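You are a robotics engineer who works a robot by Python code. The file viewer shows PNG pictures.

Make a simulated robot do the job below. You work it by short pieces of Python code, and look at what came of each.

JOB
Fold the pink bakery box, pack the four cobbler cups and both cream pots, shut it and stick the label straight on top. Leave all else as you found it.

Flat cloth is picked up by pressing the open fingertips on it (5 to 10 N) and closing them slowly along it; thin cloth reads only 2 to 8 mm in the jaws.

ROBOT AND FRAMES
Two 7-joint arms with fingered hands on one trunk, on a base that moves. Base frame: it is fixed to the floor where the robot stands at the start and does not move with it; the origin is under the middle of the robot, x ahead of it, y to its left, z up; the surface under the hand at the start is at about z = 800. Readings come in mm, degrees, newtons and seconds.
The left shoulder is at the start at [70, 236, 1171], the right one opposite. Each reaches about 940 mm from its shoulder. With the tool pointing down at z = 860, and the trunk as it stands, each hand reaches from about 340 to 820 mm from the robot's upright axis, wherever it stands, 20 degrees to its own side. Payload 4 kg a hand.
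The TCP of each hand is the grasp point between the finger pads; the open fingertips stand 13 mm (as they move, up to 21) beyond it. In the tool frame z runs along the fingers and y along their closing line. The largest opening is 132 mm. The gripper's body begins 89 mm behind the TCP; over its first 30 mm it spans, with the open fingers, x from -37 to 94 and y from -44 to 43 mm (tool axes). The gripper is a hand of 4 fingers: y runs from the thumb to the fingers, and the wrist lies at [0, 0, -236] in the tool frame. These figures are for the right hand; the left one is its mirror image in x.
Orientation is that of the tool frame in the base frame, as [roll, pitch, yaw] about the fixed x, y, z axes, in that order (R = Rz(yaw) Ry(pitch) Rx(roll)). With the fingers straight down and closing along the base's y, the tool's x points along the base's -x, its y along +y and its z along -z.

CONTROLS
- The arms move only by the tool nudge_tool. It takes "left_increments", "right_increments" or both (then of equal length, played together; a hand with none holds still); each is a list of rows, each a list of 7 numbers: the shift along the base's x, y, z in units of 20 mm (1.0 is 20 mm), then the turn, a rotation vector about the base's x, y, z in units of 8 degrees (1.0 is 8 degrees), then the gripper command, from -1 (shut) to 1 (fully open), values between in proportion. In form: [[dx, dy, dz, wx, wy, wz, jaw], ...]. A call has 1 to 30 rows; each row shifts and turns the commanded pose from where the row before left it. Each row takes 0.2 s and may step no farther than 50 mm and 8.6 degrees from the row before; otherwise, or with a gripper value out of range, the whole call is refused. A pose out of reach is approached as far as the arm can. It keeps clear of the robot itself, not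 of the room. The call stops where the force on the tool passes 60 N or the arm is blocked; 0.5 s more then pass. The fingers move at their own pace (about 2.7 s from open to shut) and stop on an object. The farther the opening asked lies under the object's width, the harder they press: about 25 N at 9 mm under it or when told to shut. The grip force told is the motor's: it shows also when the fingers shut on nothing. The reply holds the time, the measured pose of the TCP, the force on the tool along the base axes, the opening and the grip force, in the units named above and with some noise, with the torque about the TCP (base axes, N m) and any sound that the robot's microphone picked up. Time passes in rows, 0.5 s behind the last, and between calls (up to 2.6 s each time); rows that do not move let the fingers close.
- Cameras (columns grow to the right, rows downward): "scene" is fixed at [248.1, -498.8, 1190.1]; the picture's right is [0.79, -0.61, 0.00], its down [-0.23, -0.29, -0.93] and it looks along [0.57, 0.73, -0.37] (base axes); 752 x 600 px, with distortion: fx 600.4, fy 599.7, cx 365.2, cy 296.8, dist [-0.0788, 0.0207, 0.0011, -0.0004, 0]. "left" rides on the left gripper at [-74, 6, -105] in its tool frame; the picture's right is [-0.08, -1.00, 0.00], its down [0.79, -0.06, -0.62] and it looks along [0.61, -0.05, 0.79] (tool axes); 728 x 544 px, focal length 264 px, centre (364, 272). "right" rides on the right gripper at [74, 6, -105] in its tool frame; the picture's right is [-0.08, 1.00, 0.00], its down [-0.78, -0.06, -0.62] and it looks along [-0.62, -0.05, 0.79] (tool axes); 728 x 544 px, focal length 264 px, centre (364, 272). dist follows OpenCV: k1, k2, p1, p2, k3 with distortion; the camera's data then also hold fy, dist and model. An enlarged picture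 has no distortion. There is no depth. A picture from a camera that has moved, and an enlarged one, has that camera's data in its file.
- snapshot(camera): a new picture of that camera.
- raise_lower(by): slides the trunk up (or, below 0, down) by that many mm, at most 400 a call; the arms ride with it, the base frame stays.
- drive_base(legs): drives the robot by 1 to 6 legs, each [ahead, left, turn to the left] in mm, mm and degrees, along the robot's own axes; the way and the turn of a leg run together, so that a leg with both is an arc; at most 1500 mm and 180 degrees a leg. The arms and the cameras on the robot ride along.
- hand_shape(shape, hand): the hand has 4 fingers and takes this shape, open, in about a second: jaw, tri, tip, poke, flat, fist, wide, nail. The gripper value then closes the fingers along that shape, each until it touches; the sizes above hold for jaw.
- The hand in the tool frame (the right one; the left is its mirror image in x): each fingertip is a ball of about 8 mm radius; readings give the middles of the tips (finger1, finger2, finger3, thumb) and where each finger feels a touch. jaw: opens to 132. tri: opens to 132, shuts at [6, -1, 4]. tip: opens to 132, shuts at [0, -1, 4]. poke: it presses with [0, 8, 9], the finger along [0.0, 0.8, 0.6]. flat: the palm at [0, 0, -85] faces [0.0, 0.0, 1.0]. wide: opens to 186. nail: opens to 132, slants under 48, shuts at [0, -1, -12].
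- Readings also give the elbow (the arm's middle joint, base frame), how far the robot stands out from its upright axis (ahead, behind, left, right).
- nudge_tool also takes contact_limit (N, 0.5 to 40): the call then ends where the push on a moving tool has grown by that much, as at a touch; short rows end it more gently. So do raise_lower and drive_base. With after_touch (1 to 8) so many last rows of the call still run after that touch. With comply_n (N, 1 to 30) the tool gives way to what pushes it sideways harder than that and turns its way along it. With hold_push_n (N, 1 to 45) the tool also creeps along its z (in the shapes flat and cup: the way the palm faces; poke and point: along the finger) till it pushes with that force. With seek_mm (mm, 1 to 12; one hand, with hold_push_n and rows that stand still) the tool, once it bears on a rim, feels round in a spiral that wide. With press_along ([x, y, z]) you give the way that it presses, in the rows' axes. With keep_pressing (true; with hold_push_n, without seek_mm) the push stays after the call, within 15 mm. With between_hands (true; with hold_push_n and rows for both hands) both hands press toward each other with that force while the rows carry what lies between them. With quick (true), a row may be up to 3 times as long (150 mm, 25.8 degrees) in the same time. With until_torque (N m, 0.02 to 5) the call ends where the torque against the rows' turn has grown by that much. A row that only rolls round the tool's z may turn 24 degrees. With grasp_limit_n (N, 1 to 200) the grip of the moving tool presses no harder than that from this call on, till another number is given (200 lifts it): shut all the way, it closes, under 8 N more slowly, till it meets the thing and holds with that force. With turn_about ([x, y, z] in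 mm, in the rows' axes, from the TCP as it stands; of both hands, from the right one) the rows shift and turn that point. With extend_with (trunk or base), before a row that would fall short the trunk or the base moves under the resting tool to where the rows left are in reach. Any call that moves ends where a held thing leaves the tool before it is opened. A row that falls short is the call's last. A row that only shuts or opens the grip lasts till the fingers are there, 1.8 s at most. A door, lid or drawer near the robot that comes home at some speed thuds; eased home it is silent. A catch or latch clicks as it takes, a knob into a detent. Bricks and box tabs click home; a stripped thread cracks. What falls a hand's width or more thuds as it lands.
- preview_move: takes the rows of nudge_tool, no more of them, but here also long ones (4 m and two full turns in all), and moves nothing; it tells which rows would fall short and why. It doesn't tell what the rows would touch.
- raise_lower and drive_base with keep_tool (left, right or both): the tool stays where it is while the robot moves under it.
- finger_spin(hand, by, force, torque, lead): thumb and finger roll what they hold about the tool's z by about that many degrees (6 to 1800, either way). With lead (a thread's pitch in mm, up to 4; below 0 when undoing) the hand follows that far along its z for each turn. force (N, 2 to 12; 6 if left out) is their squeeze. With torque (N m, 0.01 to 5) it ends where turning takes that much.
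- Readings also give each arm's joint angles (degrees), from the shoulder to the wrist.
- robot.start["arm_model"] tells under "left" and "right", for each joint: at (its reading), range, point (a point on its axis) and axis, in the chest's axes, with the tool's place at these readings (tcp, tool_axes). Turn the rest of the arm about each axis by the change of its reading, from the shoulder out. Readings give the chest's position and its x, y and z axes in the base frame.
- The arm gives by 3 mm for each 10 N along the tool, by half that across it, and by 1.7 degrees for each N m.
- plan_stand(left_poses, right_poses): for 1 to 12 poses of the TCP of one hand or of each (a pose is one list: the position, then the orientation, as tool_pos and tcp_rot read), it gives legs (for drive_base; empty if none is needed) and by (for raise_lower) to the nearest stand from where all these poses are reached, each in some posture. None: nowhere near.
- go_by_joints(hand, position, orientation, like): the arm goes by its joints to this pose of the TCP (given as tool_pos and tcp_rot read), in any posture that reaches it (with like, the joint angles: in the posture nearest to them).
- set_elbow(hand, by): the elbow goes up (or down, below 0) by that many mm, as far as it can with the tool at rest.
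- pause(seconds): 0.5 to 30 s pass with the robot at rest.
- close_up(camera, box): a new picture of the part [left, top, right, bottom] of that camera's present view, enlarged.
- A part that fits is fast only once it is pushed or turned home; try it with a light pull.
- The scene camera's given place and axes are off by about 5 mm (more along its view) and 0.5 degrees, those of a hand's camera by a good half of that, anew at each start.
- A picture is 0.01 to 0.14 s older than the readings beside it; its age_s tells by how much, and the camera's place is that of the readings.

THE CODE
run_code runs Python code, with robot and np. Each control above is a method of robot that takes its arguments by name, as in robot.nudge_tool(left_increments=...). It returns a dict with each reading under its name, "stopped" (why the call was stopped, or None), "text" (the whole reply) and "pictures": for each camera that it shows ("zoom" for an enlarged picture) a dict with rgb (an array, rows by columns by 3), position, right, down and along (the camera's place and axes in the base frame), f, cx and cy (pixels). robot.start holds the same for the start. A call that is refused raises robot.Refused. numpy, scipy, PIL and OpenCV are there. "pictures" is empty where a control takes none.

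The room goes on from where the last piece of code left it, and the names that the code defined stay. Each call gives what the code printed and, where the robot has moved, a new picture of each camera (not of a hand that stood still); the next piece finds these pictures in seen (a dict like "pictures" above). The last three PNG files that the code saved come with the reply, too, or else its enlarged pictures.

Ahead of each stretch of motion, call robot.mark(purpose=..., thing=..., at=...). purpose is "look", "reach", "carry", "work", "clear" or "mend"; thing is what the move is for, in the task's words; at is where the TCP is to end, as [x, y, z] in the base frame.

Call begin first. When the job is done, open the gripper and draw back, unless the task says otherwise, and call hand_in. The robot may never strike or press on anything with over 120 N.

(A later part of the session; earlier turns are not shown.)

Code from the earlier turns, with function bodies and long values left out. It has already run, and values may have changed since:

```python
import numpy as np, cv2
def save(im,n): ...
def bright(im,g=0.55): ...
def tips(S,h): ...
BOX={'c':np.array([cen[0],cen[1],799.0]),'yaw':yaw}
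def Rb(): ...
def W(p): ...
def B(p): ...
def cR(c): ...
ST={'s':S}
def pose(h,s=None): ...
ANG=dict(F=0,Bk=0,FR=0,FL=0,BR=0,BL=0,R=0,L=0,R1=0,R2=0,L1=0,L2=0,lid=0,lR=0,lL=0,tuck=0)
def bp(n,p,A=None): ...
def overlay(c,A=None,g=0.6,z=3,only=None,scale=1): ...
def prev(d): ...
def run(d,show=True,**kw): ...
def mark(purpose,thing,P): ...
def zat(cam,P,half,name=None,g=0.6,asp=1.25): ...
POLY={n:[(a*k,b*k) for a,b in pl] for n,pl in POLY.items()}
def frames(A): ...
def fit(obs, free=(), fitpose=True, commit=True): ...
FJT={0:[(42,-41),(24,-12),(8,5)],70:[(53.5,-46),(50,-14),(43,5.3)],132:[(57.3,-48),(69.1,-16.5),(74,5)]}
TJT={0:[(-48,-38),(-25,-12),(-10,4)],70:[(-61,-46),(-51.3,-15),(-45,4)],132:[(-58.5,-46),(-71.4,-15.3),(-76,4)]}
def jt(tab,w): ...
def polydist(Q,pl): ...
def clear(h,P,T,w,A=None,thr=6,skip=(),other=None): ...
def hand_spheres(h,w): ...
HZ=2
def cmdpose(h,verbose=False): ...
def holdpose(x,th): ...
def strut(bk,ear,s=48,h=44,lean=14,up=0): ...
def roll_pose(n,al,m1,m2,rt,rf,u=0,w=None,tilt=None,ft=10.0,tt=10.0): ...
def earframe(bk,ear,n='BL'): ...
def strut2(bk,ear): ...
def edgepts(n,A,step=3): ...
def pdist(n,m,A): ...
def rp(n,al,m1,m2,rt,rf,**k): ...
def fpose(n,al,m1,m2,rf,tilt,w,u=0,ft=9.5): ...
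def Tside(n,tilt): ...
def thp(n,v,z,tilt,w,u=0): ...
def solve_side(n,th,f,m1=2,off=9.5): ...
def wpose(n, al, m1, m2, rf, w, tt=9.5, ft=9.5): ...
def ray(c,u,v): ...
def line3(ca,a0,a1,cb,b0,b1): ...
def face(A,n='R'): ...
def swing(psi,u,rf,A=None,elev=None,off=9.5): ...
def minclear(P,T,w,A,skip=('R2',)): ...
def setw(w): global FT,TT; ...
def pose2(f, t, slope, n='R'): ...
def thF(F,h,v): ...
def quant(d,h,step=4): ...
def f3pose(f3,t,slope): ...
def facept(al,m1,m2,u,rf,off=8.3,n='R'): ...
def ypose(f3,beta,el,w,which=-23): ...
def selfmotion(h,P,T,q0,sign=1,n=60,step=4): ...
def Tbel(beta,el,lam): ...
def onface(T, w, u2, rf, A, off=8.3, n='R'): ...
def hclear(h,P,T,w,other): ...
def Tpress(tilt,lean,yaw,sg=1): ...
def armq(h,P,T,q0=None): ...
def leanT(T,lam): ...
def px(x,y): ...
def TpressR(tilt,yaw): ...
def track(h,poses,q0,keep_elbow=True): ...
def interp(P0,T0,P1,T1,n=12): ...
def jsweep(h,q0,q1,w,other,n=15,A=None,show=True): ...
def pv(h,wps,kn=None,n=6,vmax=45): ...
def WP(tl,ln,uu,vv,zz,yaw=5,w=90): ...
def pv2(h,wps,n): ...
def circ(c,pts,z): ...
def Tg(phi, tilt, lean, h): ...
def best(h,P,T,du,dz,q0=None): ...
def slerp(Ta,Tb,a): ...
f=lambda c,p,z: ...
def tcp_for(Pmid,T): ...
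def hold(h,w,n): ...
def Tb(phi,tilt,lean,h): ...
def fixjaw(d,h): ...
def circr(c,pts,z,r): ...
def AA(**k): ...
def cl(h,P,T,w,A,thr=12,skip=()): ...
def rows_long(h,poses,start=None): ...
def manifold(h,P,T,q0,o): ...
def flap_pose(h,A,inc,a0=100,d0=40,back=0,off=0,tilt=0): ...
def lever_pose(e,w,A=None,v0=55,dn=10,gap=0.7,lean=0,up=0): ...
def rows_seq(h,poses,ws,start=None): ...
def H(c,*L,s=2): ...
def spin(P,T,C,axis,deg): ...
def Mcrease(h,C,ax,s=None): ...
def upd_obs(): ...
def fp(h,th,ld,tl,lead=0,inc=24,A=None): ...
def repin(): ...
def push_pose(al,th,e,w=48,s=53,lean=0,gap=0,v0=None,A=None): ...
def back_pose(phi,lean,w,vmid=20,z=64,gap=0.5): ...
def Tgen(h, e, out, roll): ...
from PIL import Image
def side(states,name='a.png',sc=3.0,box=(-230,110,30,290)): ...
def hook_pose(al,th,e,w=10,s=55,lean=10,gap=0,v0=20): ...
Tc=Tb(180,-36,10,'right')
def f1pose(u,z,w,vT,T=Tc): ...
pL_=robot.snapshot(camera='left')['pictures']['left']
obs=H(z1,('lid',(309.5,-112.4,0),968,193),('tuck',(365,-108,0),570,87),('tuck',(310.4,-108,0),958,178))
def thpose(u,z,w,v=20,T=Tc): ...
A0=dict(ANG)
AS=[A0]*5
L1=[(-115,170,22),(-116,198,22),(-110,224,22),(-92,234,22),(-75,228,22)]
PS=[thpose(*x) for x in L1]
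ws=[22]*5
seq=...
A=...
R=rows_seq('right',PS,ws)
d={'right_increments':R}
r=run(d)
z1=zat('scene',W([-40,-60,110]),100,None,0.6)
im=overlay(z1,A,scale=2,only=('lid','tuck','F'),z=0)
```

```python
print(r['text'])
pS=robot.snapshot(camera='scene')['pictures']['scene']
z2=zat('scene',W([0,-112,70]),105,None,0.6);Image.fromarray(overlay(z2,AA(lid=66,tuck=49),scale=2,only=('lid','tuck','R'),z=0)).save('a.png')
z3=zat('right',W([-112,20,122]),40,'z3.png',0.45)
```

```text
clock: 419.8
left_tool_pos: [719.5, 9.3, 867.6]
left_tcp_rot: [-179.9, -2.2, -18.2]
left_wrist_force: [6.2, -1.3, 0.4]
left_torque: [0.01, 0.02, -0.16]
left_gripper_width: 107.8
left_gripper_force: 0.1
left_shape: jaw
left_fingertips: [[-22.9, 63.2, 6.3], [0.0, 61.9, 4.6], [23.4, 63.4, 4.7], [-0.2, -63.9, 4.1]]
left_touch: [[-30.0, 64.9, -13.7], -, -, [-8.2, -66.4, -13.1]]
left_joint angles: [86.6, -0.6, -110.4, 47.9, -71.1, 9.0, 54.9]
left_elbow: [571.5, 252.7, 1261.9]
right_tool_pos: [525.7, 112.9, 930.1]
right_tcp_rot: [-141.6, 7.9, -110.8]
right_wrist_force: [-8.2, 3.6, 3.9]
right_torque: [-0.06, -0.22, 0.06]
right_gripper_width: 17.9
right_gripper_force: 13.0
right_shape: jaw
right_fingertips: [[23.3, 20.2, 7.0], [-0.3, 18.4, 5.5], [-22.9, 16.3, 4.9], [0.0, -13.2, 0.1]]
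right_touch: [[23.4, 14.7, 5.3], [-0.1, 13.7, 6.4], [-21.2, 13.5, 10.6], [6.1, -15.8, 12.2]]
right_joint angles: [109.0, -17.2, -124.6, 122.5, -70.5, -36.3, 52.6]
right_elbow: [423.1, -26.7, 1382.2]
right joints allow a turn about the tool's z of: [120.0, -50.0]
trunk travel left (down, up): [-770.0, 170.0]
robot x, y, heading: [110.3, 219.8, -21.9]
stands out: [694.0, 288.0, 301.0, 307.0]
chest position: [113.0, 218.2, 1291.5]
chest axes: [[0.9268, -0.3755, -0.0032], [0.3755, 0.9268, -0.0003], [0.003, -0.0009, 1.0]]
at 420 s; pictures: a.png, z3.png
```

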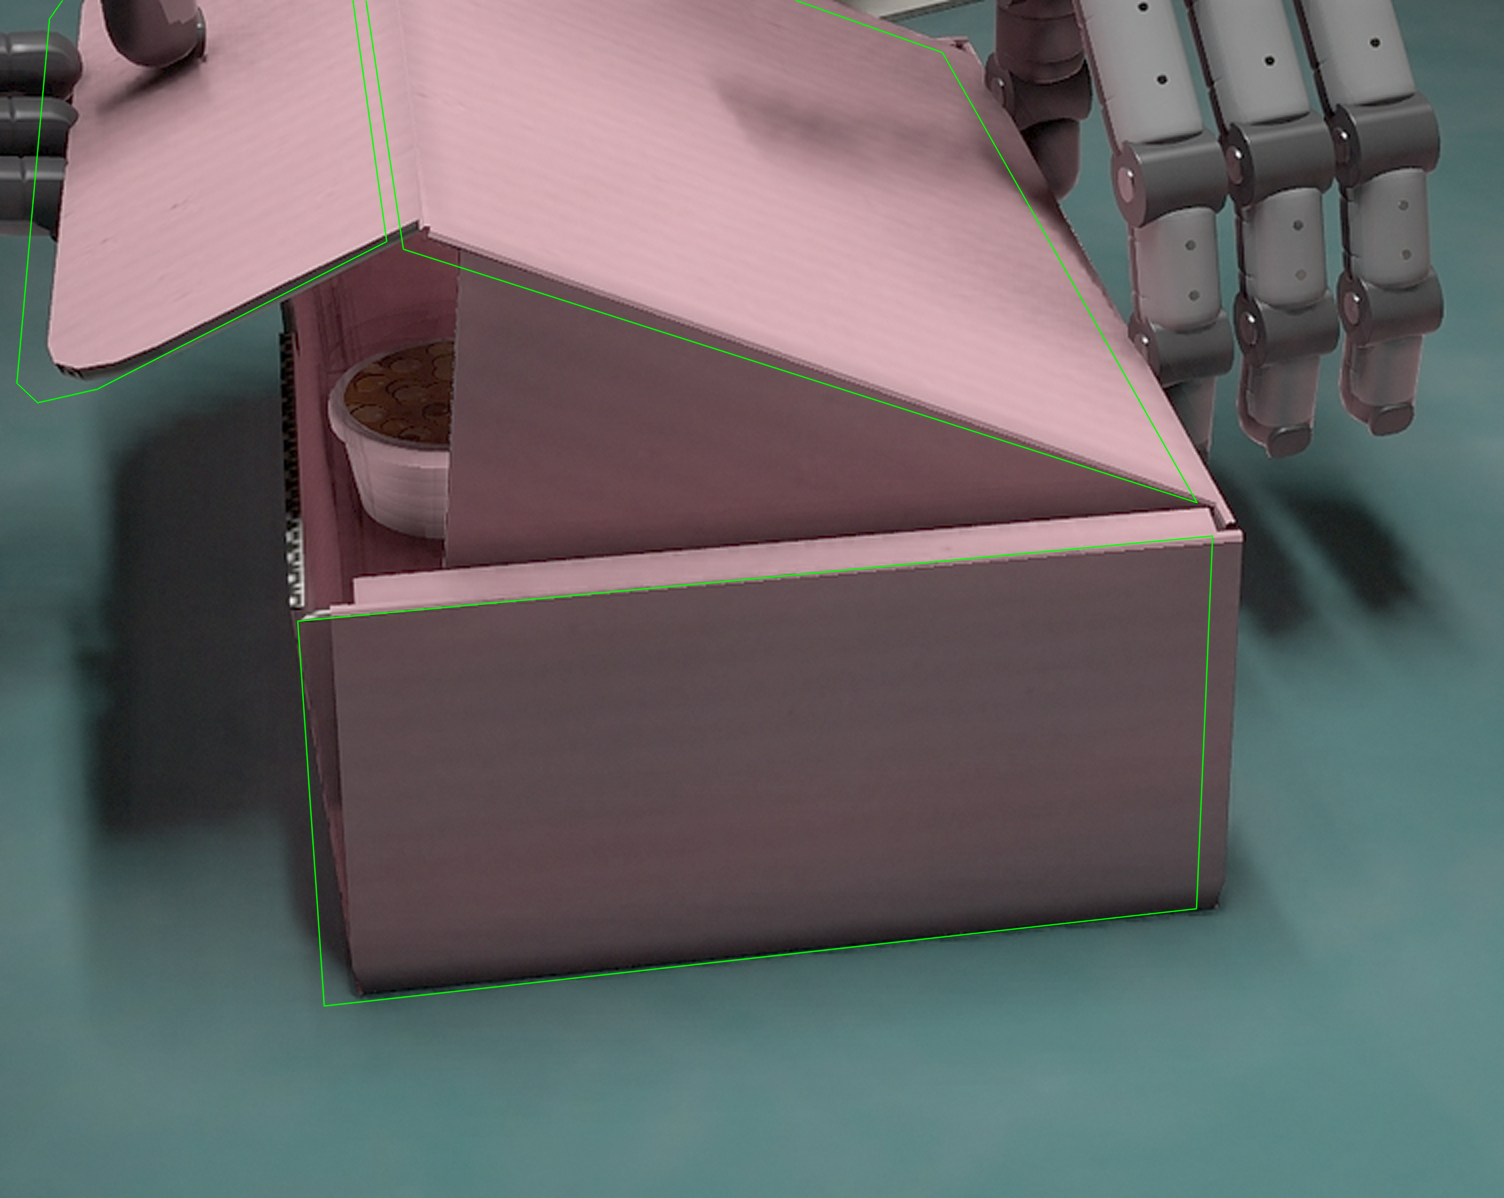

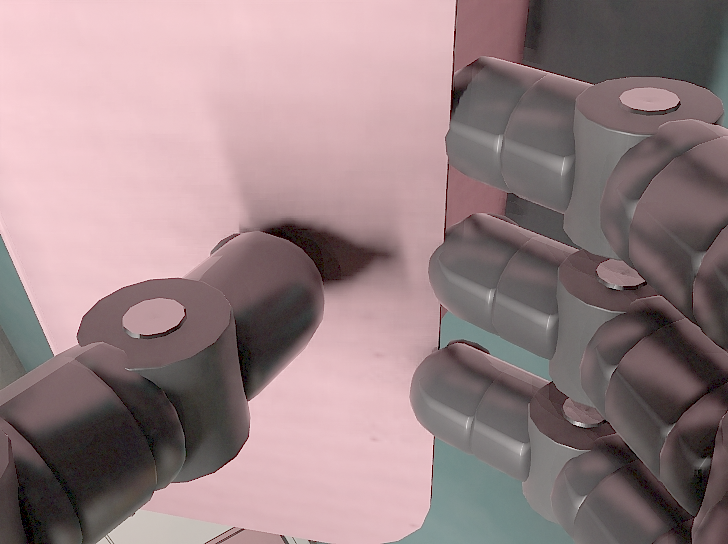

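```python
pR=robot.snapshot(camera='right')['pictures']['right'];cr=cR(pR)
obs=H(z2,('lid',(309.5,-112.4,0),428,233),('lid',(157.2,-112.4,0),1216,504),('tuck',(365,-108,0),128,350),('tuck',(310.4,-108,0),419,221),
      ('R',(-80,-124,0),356,993),('R',(80,-124,0),1220,906),('R',(-80,-200,0),305,620),('R',(80,-200,0),1243,543),('lid',(157.2,112.4,0),962,45))+\
    H(z1,('lid',(309.5,112.4,0),630,100))
b0=dict(BOX);fit(obs,('lid','tuck'),commit=True);print((BOX['c']-b0['c'])@Rb())
s=ST['s'];P,T=pose('right');print(B(tips(s,'right')).round(1),'\nleft',B(tips(s,'left')).round(1))
M=np.linalg.inv(frames(ANG)['tuck'])
for t in s['right_touch']: print((M@np.r_[B(P+T@np.array(t)),1])[:3]-[309.5,0,0])
Pl,Tl=pose('left')
for t in s['left_touch']:
    if t is not None and t!='-': print('L',B(Pl+Tl@np.array(t)))
ax=Rb()@np.r_[0,1,0]
for n,a in(('lid',157),('tuck',309.5)):
    C=W(bp(n,(a,0,HZ)));print(n,B(C),Mcrease('right',C,ax))
print(B(cmdpose('right')[0]),B(P))
Image.fromarray(overlay(cr,ANG,scale=2,only=('lid','tuck','F'),z=0)).save('b.png')
```

```text
centre(table frame) [  9.8 -11.1] yaw -27.7 {'lid': 64.9, 'tuck': 46.4} res [1.2 1.  1.5 0.3 1.5 0.8 3.1 1.3 2.3 1.1]
[ 5.3 -0.2  0. ]
[[-126.3   -2.6  109. ]
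 [-128.6   20.3  114.6]
 [-130.    42.4  119.4]
 [-106.9   19.3  138.1]] 
left [[ 90.5 -48.6  60.3]
 [112.8 -43.6  62.9]
 [136.1 -41.2  63.7]
 [ 91.8  80.5  63.6]]
[71.1 -3.   6.2]
[71.3 20.3  2.9]
[71.2 41.8  3.2]
[41.  15.5  1. ]
L [ 83.  -51.6  80. ]
L [82.9 81.5 80.5]
lid [79.9 -0.  79. ] 0.09011306742316182
tuck [-58.3   0.  143.5] 0.12784165217861582
[-113.7   18.7  128.3] [-117.3   19.2  130.1]
at 420 s; pictures: scene, b.png
```

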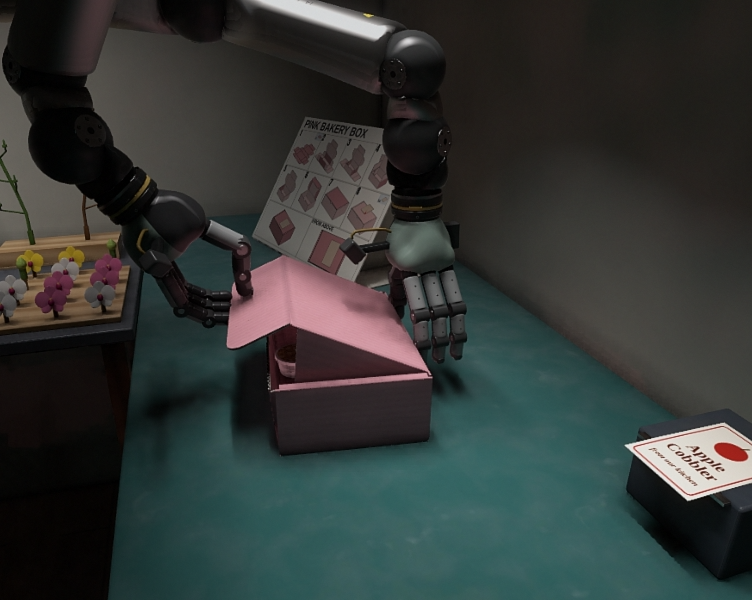

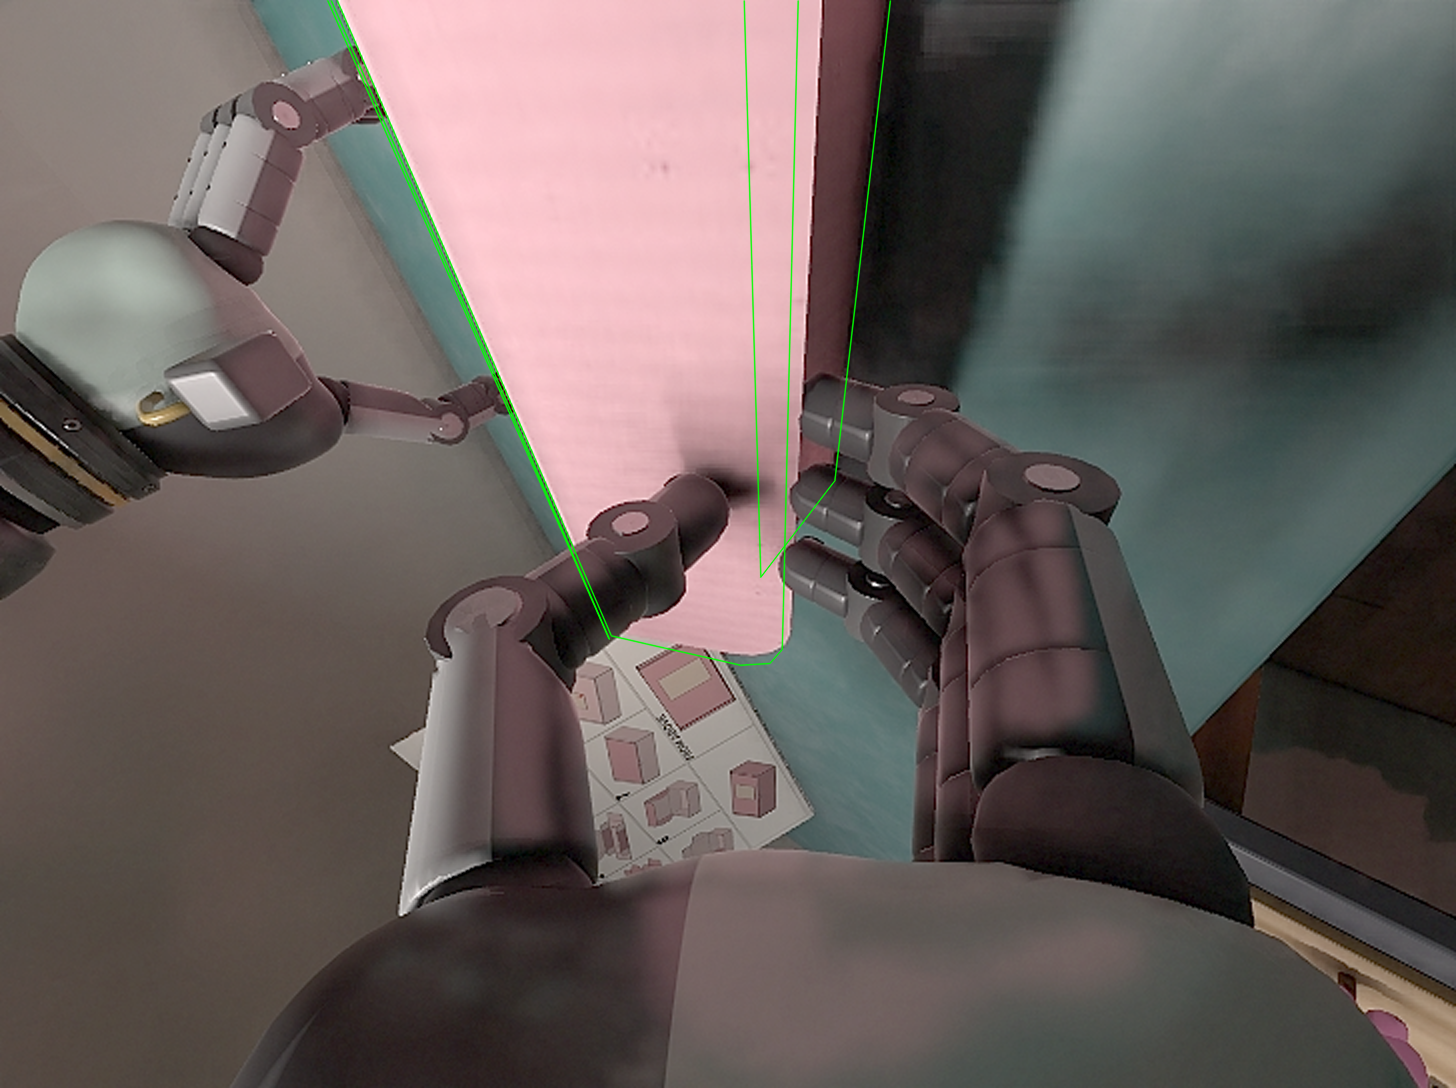

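```python
def nail_pose(al,th,e,w=17.5,s=39,lean=8,gap=-2.0,v0=16):
    A=AA(lid=180-ANG['Bk']-al,tuck=th);T=Tb(180,-(90-e),lean,'right')
    F=W(bp('tuck',(309.5+s,v0,-gap),A))
    return F-T@np.r_[6,jt(TJT,w)[2]+[-2.6,12.1]],T,A
seq=[(25,47,57,40.5,-1),(25.5,53,56.5,40,-1.5),(26,59,55,39,-2),(26,65,53.5,39,-2),(26.5,71,52.5,39,-2),(27.5,77,52,39,-2),(29,83,52,39,-2)]
PS=[];S=[(*pose('right'),18,dict(ANG),'now')]
for al,th,e,s_,g in seq:
    P,T,A=nail_pose(al,th,e,s=s_,gap=g);PS.append((P,T));S.append((P,T,17.5,A,f'{al} {th}'))
    M=np.linalg.inv(frames(A)['tuck']);f=[(M@np.r_[B(P+T@np.r_[x,jt(FJT,17.5)[2]]),1]) for x in(23,0,-23)]
    print(B(P).round(1),[(round(381-q[0],1),round(-q[2],1)) for q in f])
R=rows_seq('right',PS,[17.5]*len(PS));d={'right_increments':R};prev(d);print(np.round(R,2))
side(S,box=(-200,100,40,240))
```

```text
[-123.3   19.7  131.6] [(np.float64(-8.0), np.float64(0.1)), (np.float64(-8.6), np.float64(3.3)), (np.float64(-9.3), np.float64(6.4))]
[-120.5   19.7  128.8] [(np.float64(-7.3), np.float64(3.0)), (np.float64(-7.6), np.float64(6.2)), (np.float64(-8.0), np.float64(9.4))]
[-117.    19.7  126.1] [(np.float64(-5.9), np.float64(5.2)), (np.float64(-6.0), np.float64(8.4)), (np.float64(-6.1), np.float64(11.6))]
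[-114.6   19.7  122.1] [(np.float64(-5.2), np.float64(8.2)), (np.float64(-5.1), np.float64(11.4)), (np.float64(-4.9), np.float64(14.6))]
[-111.5   19.7  120. ] [(np.float64(-4.3), np.float64(11.1)), (np.float64(-3.9), np.float64(14.3)), (np.float64(-3.5), np.float64(17.5))]
[-107.8   19.7  119.8] [(np.float64(-3.1), np.float64(14.0)), (np.float64(-2.5), np.float64(17.1)), (np.float64(-1.9), np.float64(20.2))]
[-103.5   19.7  121.5] [(np.float64(-1.8), np.float64(16.7)), (np.float64(-0.9), np.float64(19.8)), (np.float64(-0.0), np.float64(22.9))]
7 rows: every row is in reach
right fingertips at the last pose, as now bent (base frame): [[520.0, 92.0, 901.0], [528.0, 113.0, 905.0], [539.0, 133.0, 911.0], [548.0, 102.0, 929.0]]
[[-0.4  0.3  0.2  0.1  0.6 -0.2 -0.7]
 [ 0.1 -0.1 -0.1 -0.  -0.1  0.  -0.7]
 [ 0.2 -0.1 -0.1 -0.1 -0.2 -0.  -0.7]
 [ 0.1 -0.1 -0.2 -0.1 -0.2  0.  -0.7]
 [ 0.1 -0.1 -0.1 -0.1 -0.1 -0.  -0.7]
 [ 0.2 -0.1 -0.  -0.  -0.1  0.  -0.7]
 [ 0.2 -0.1  0.1  0.   0.   0.  -0.7]]
at 420 s; pictures: scene, a.png
```

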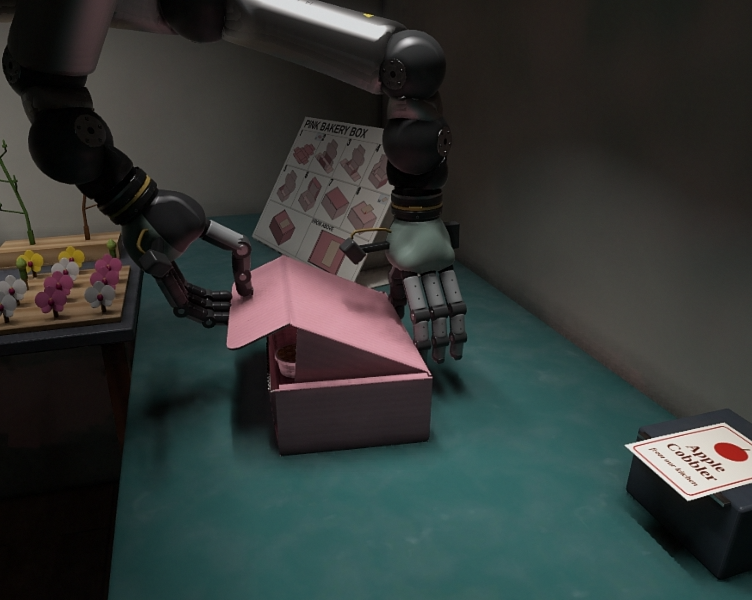

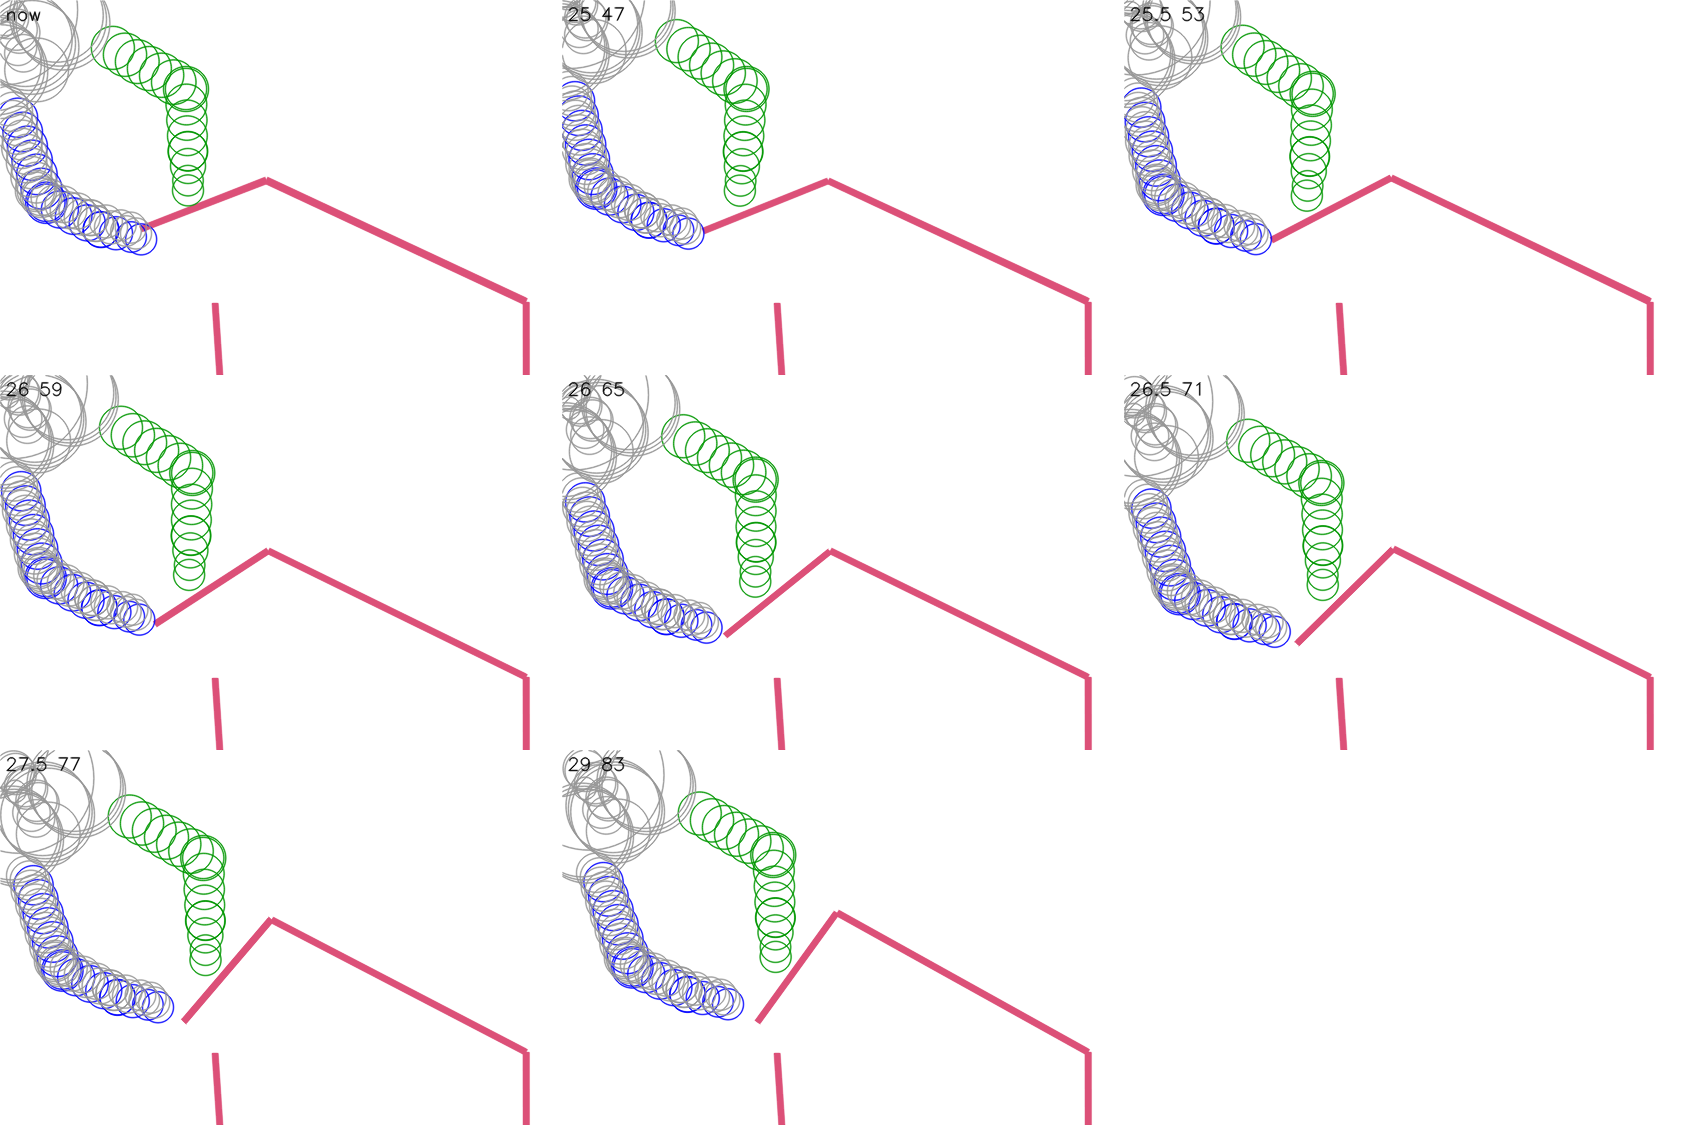

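```python
seq=[(25,47,56.5,40.5,-1),(25.5,53,54.5,40,-1.5),(26,59,51,39.5,-2),(26,65,48,39.5,-2),(26.5,71,46,39.5,-2),(27.5,77,46,39.5,-2),(29,83,47,39.5,-2)]
PS=[]
for al,th,e,s_,g in seq:
    P,T,A=nail_pose(al,th,e,s=s_,gap=g,lean=10,w=18);PS.append((P,T))
    M=np.linalg.inv(frames(A)['tuck']);f=[(M@np.r_[B(P+T@np.r_[x,jt(FJT,18)[2]]),1]) for x in(23,0,-23)]
    print(B(P).round(1),[(float(round(381-q[0],1)),float(round(-q[2],1))) for q in f])
R=rows_seq('right',PS,[18]*len(PS));d={'right_increments':R}
pv=robot.preview_move(**d)['text'];print(pv)
if 'every row is in reach' in pv:
    mark('work','tuck flap of the lid',PS[-1][0])
    r=run(d)
    print(ST['s'].get('right_touch'),B(tips(ST['s'],'right')).round(1))
    z1=zat('scene',W([-40,-60,110]),100,None,0.6)
    im=overlay(z1,A,scale=2,only=('lid','tuck','F'),z=0);Image.fromarray(im).save('a.png')
```

```text
[-123.6   19.1  131.4] [(-8.4, -1.0), (-9.2, 3.0), (-10.0, 6.9)]
[-120.8   19.1  127.8] [(-7.8, 1.0), (-8.4, 4.9), (-8.9, 8.9)]
[-117.7   19.1  123.9] [(-7.2, 1.8), (-7.6, 5.8), (-8.0, 9.8)]
[-115.2   19.1  119.1] [(-7.0, 3.9), (-7.2, 7.9), (-7.4, 11.8)]
[-112.    19.1  116.5] [(-6.5, 6.2), (-6.5, 10.2), (-6.5, 14.2)]
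[-108.3   19.1  116.5] [(-5.7, 9.6), (-5.3, 13.5), (-4.9, 17.5)]
[-104.    19.1  118.6] [(-4.4, 13.1), (-3.6, 17.0), (-2.9, 21.0)]
every row is in reach
right fingertips at the last pose, as now bent (base frame): [[521.0, 90.0, 897.0], [529.0, 112.0, 901.0], [539.0, 132.0, 907.0], [546.0, 102.0, 927.0]]
t 421.7 stopped: None
left B [104.4  17.5  67.4] z [0.04, 0.01, -1.0] y [0.16, -0.99, -0.0] F [ 6.   0.3 -0.2] w 109.9 g 0.1 q [87, -1, -110, 48, -71, 9, 55]
right B [-106.7   19.9  119.5] z [0.68, 0.18, -0.71] y [-0.73, 0.0, -0.69] F [-6.6 -0.1  1.9] w 19.1 g 0.1 q [104, -21, -127, 120, -78, -42, 59]
    left_touch: [[-29.6, 64.8, -13.6], -, -, [-8.1, -67.5, -7.0]]
    right_touch: [[19.9, 16.7, 13.9], -, -, [5.7, -21.1, 13.8]]
[[19.9, 16.7, 13.9], None, None, [5.7, -21.1, 13.8]] [[-113.6   -1.9  100.2]
 [-115.6   21.3  104.1]
 [-118.8   44.4  107.4]
 [ -91.2   21.   129.9]]
at 422 s; pictures: scene, right, a.png
```

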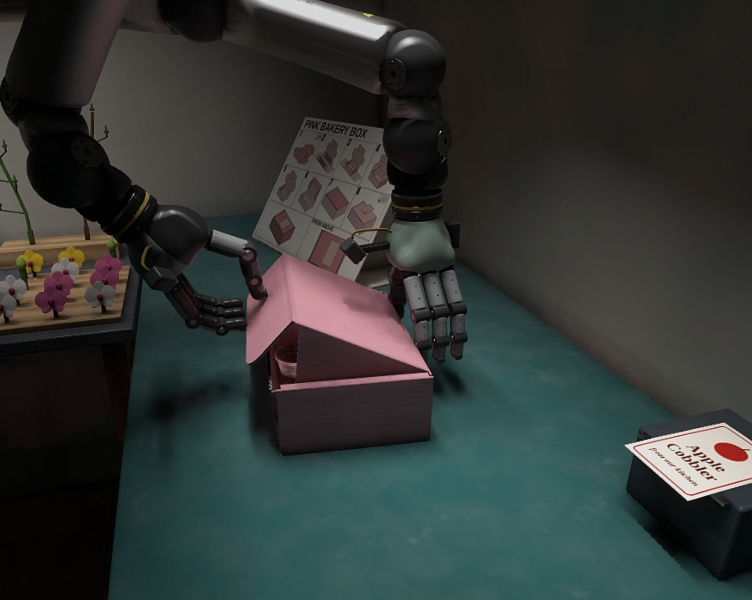

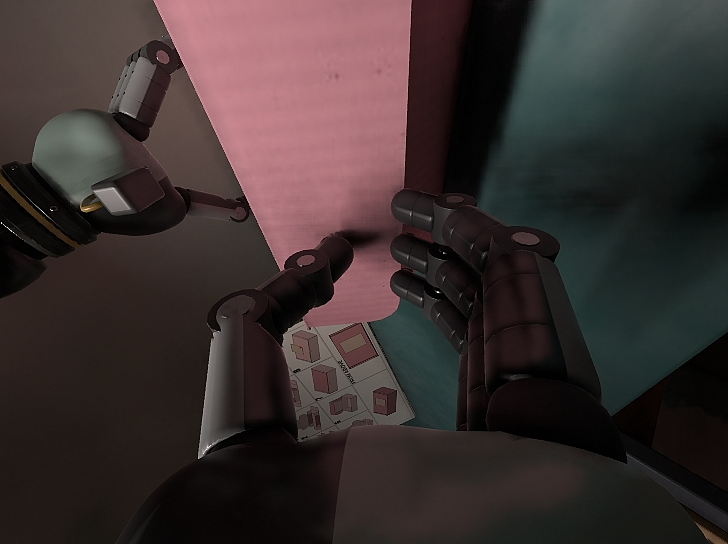

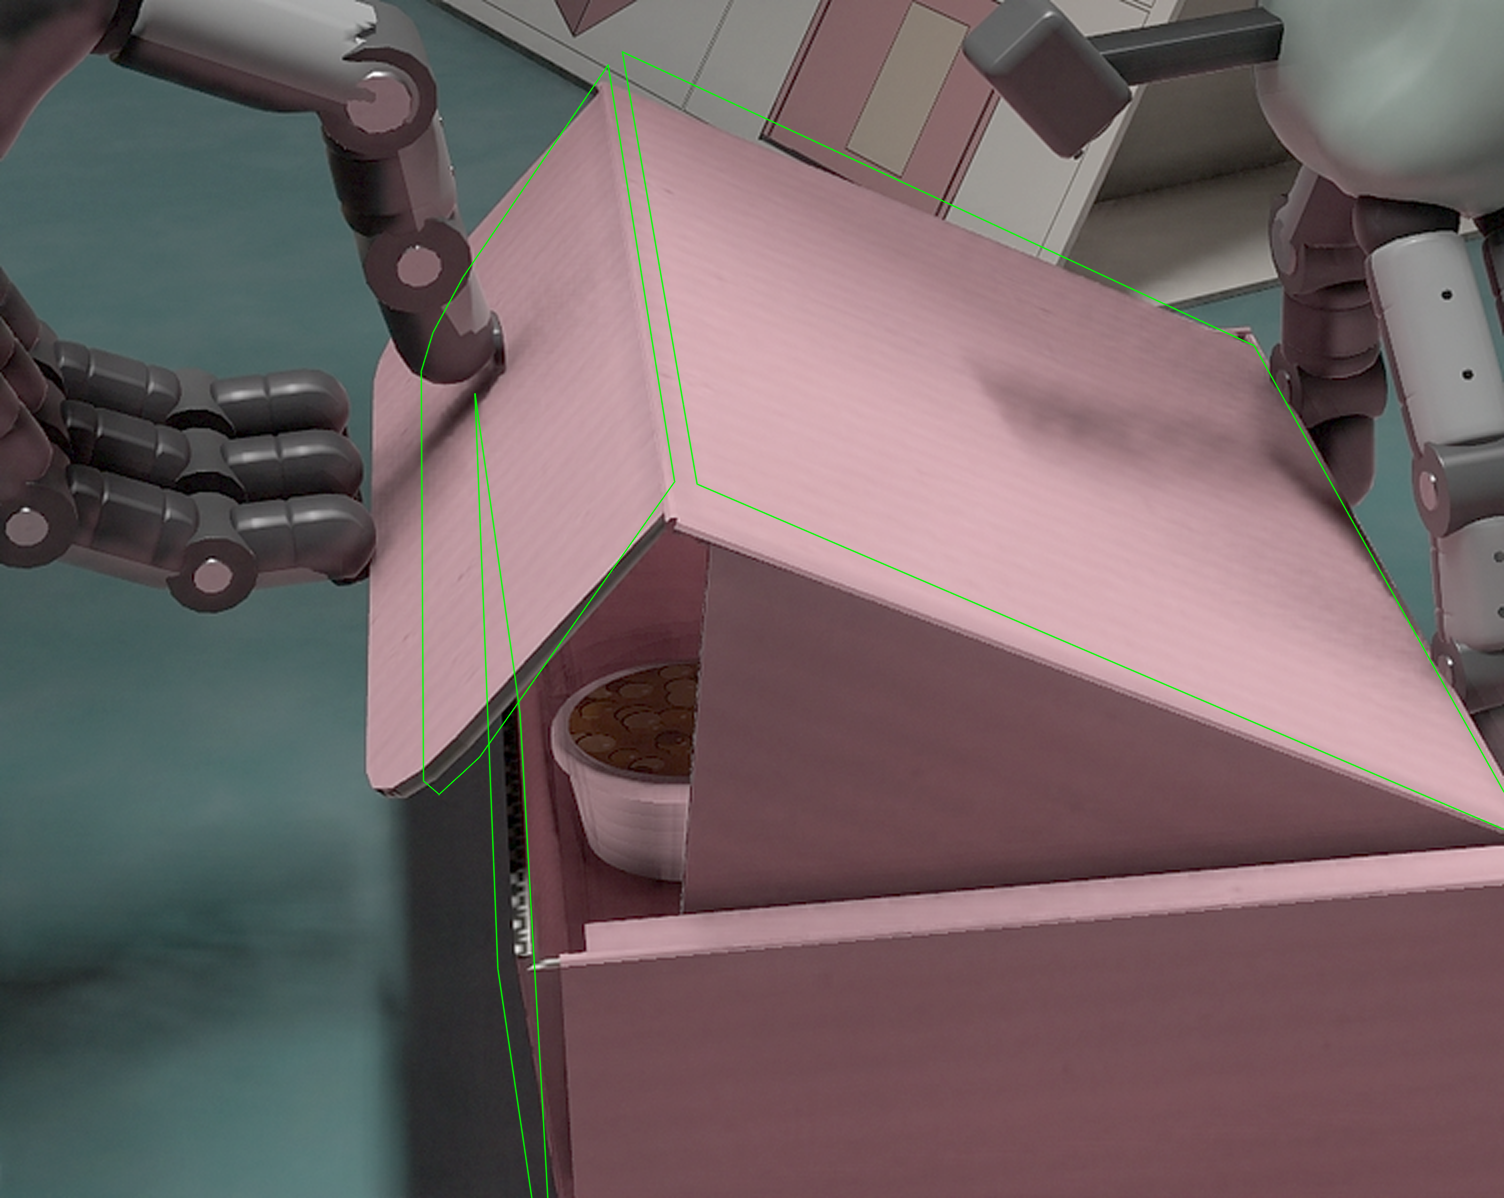

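```python
print(r['text'])
z2=zat('scene',W([0,-112,70]),105,None,0.6);Image.fromarray(overlay(z2,AA(lid=63.5,tuck=73),scale=2,only=('lid','tuck','R','F'),z=0)).save('a.png')
pR=robot.snapshot(camera='right')['pictures']['right'];cr=cR(pR)
Image.fromarray(overlay(cr,AA(lid=63.5,tuck=73),scale=2,only=('lid','tuck','F'),z=0)).save('b.png')
```

```text
clock: 421.7
left_tool_pos: [721.3, 8.4, 867.4]
left_tcp_rot: [-180.0, -2.2, -18.2]
left_wrist_force: [5.5, -2.5, -0.2]
left_torque: [0.02, 0.05, -0.11]
left_gripper_width: 109.9
left_gripper_force: 0.1
left_shape: jaw
left_fingertips: [[-22.9, 63.1, 4.8], [0.0, 61.9, 4.6], [23.4, 63.4, 4.7], [-0.4, -65.3, 4.1]]
left_touch: [[-29.6, 64.8, -13.6], -, -, [-8.1, -67.5, -7.0]]
left_joint angles: [86.7, -0.6, -110.4, 48.1, -71.1, 8.9, 55.0]
left_elbow: [571.5, 252.7, 1261.9]
right_tool_pos: [535.5, 108.6, 919.5]
right_tcp_rot: [-136.1, 7.5, -110.6]
right_wrist_force: [-5.9, 3.0, 1.9]
right_torque: [-0.02, -0.1, -0.06]
right_gripper_width: 19.1
right_gripper_force: 0.1
right_shape: jaw
right_fingertips: [[23.1, 18.3, 5.2], [-0.4, 17.1, 5.2], [-24.0, 17.2, 4.8], [-0.5, -18.4, 3.2]]
right_touch: [[19.9, 16.7, 13.9], -, -, [5.7, -21.1, 13.8]]
right_joint angles: [104.5, -20.9, -127.1, 119.6, -78.0, -41.6, 58.6]
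right_elbow: [429.6, -6.6, 1351.4]
right joints allow a turn about the tool's z of: [110.0, -30.0]
trunk travel left (down, up): [-770.0, 170.0]
robot x, y, heading: [110.3, 219.8, -21.8]
stands out: [694.0, 288.0, 301.0, 309.0]
chest position: [113.3, 218.0, 1291.6]
chest axes: [[0.9269, -0.3754, -0.0035], [0.3754, 0.9269, -0.0002], [0.0033, -0.0011, 1.0]]
at 422 s; pictures: a.png, b.png
```

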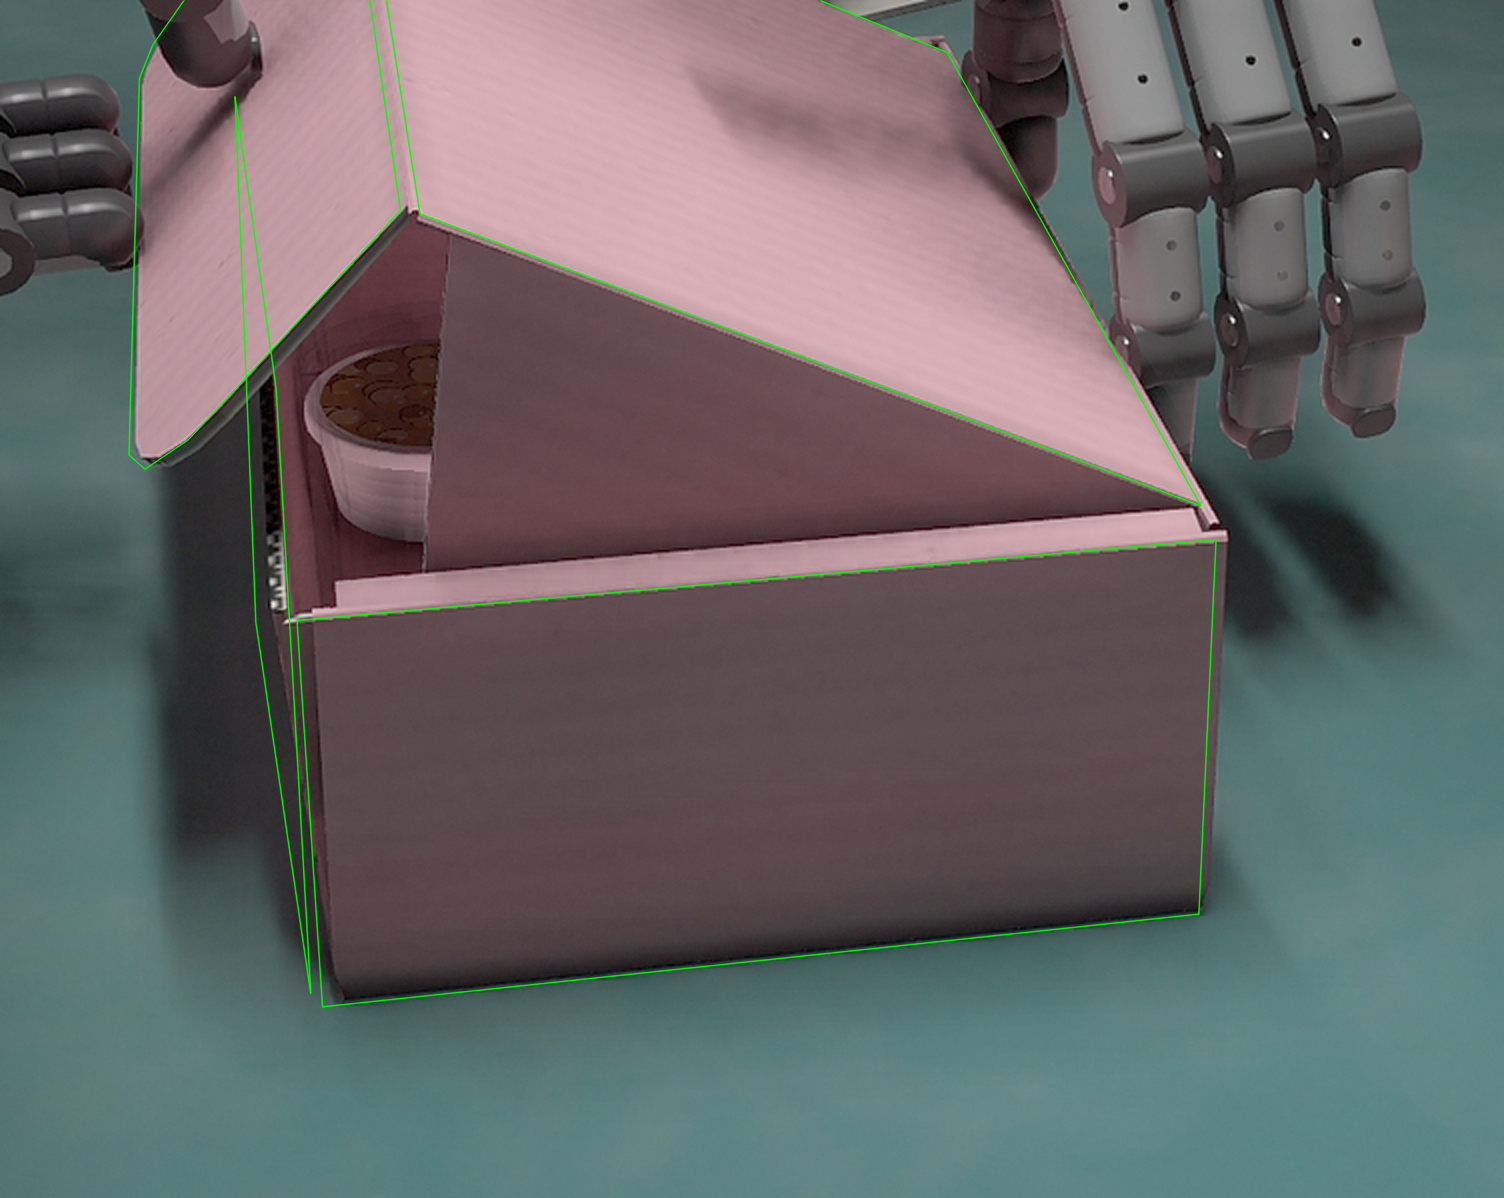

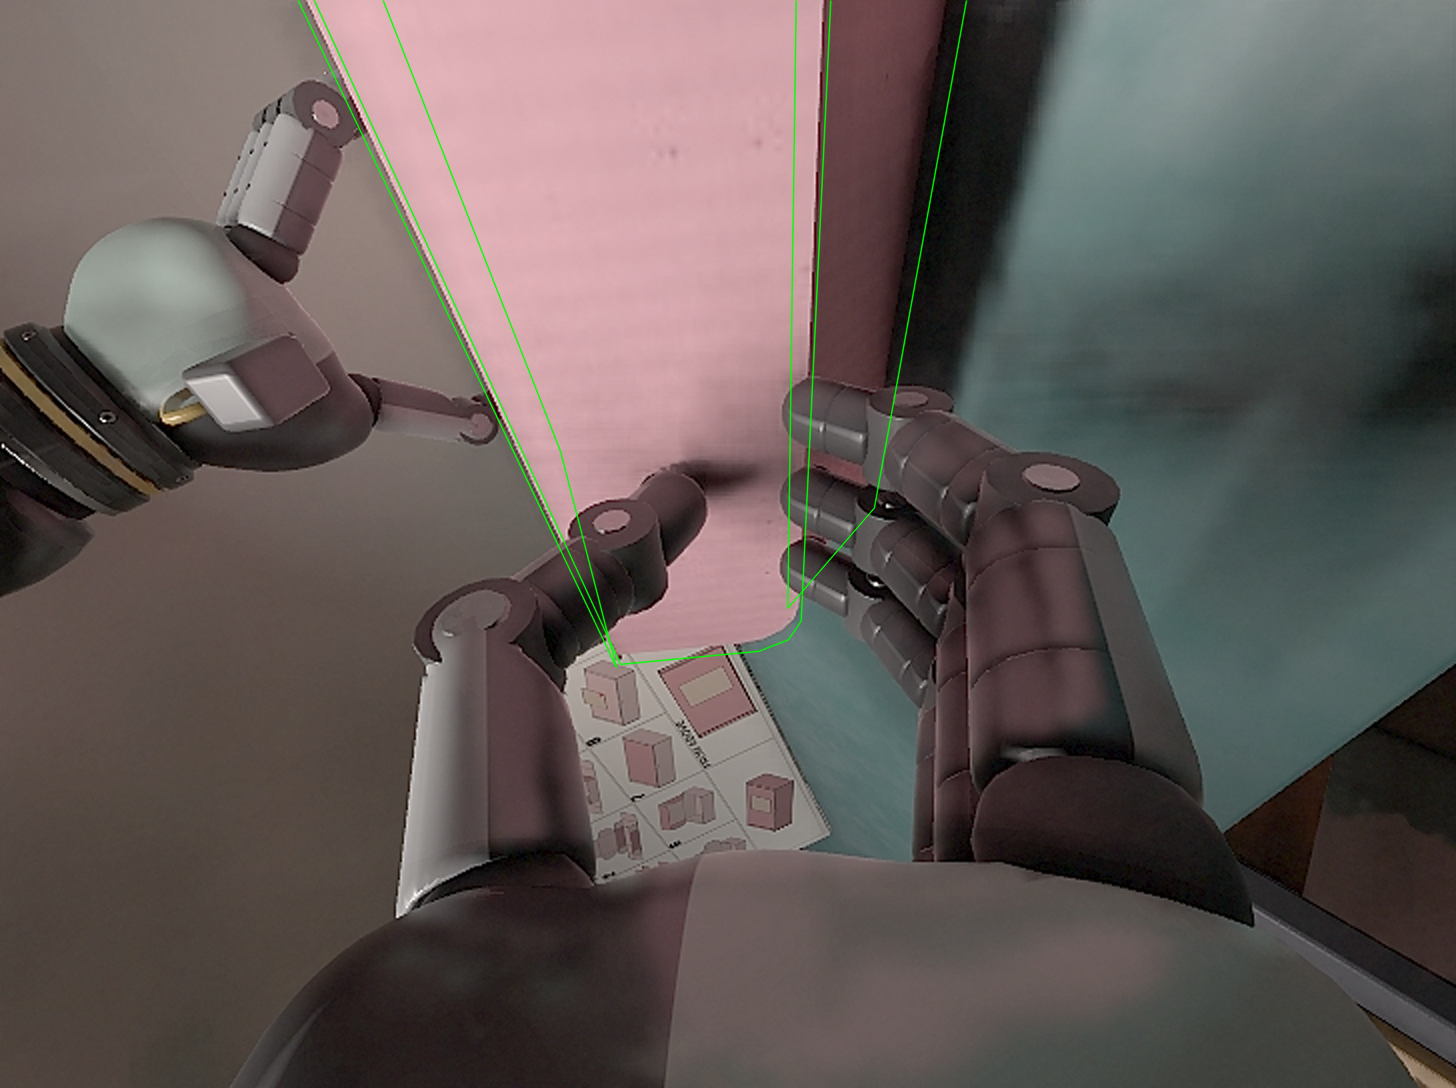

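```python
obs=H(z2,('lid',(309.5,-112.4,0),417,213),('lid',(157.2,-112.4,0),1202,505),('tuck',(365,-108,0),186,437),('tuck',(310.4,-108,0),406,207),
      ('R',(-80,-124,0),340,997),('R',(80,-124,0),1203,910),('R',(-80,-200,0),288,622),('R',(80,-200,0),1227,543),('lid',(157.2,112.4,0),945,45),('F',(-156.7,-119.9,0),274,618))+\
    H(z1,('lid',(309.5,112.4,0),608,85))
b0=dict(BOX);fit(obs,('lid','tuck','F'),commit=True);print((BOX['c']-b0['c'])@Rb())
s=ST['s'];P,T=pose('right');print(B(tips(s,'right')).round(1),'\nleft',B(tips(s,'left')).round(1))
M=np.linalg.inv(frames(ANG)['tuck'])
for t in s['right_touch']:
    if t: print((M@np.r_[B(P+T@np.array(t)),1])[:3]-[309.5,0,0])
ax=Rb()@np.r_[0,1,0]
for n,a in(('lid',157),('tuck',309.5)):
    C=W(bp(n,(a,0,HZ)));print(n,B(C),Mcrease('right',C,ax))
pc,Tcm=cmdpose('right');print(B(pc),B(P))
nl=B(pc+Tcm@np.r_[6,jt(TJT,18)[2]+[-2.6,12.1]]);print('cmd nail',nl,(M@np.r_[nl,1])[:3]-[309.5,0,0])
print(bp('F',[(-156.7,0,0),(-156.7,0,3)]),bp('tuck',[(381,0,0),(381,0,3)]))
for al in(26,28,30,32):
    print(al,[bp('tuck',[(381,0,0),(381,0,3)],AA(lid=180-ANG['Bk']-al,tuck=th))[:,[0,2]].round(0).tolist() for th in(85,90,95,100,105)])
```

```text
centre(table frame) [ 10.4 -10.8] yaw -27.5 {'lid': 63.7, 'tuck': 71.5, 'F': 88.0} res [1.  0.5 0.1 0.7 2.3 1.1 2.5 1.5 1.6 0.2 0.7]
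[0.5 0.4 0. ]
[[-114.1   -1.9  100.2]
 [-116.1   21.2  104.1]
 [-119.2   44.4  107.4]
 [ -91.7   20.9  129.9]] 
left [[ 91.8 -49.1  61.7]
 [114.1 -44.2  62.8]
 [137.5 -41.9  63.6]
 [ 93.1  81.2  63.3]]
[71.9  2.8  1.9]
[34.  16.6  0.5]
lid [79.9  0.  79. ] -0.01059566533473258
tuck [-56.8   0.  146.5] 0.17630499749974674
[-103.9   17.9  119.4] [-107.1   19.9  119.5]
cmd nail [-76.6  14.7 121.9] [31.4 14.7  5.3]
[[-84.7   0.   78.6]
 [-81.7   0.   78.7]] [[-108.6    0.    97.1]
 [-106.4    0.    95. ]]
26 [[[-96.0, 86.0], [-93.0, 84.0]], [[-90.0, 82.0], [-88.0, 81.0]], [[-85.0, 80.0], [-82.0, 79.0]], [[-79.0, 78.0], [-76.0, 77.0]], [[-73.0, 76.0], [-70.0, 75.0]]]
28 [[[-95.0, 92.0], [-93.0, 90.0]], [[-90.0, 88.0], [-87.0, 87.0]], [[-85.0, 86.0], [-82.0, 84.0]], [[-79.0, 83.0], [-76.0, 82.0]], [[-73.0, 81.0], [-70.0, 81.0]]]
30 [[[-95.0, 98.0], [-92.0, 96.0]], [[-90.0, 94.0], [-87.0, 93.0]], [[-84.0, 91.0], [-81.0, 90.0]], [[-78.0, 89.0], [-76.0, 88.0]], [[-73.0, 87.0], [-70.0, 86.0]]]
32 [[[-94.0, 104.0], [-92.0, 102.0]], [[-89.0, 100.0], [-86.0, 99.0]], [[-84.0, 97.0], [-81.0, 96.0]], [[-78.0, 94.0], [-75.0, 93.0]], [[-72.0, 92.0], [-69.0, 91.0]]]
at 422 s; pictures: scene
```

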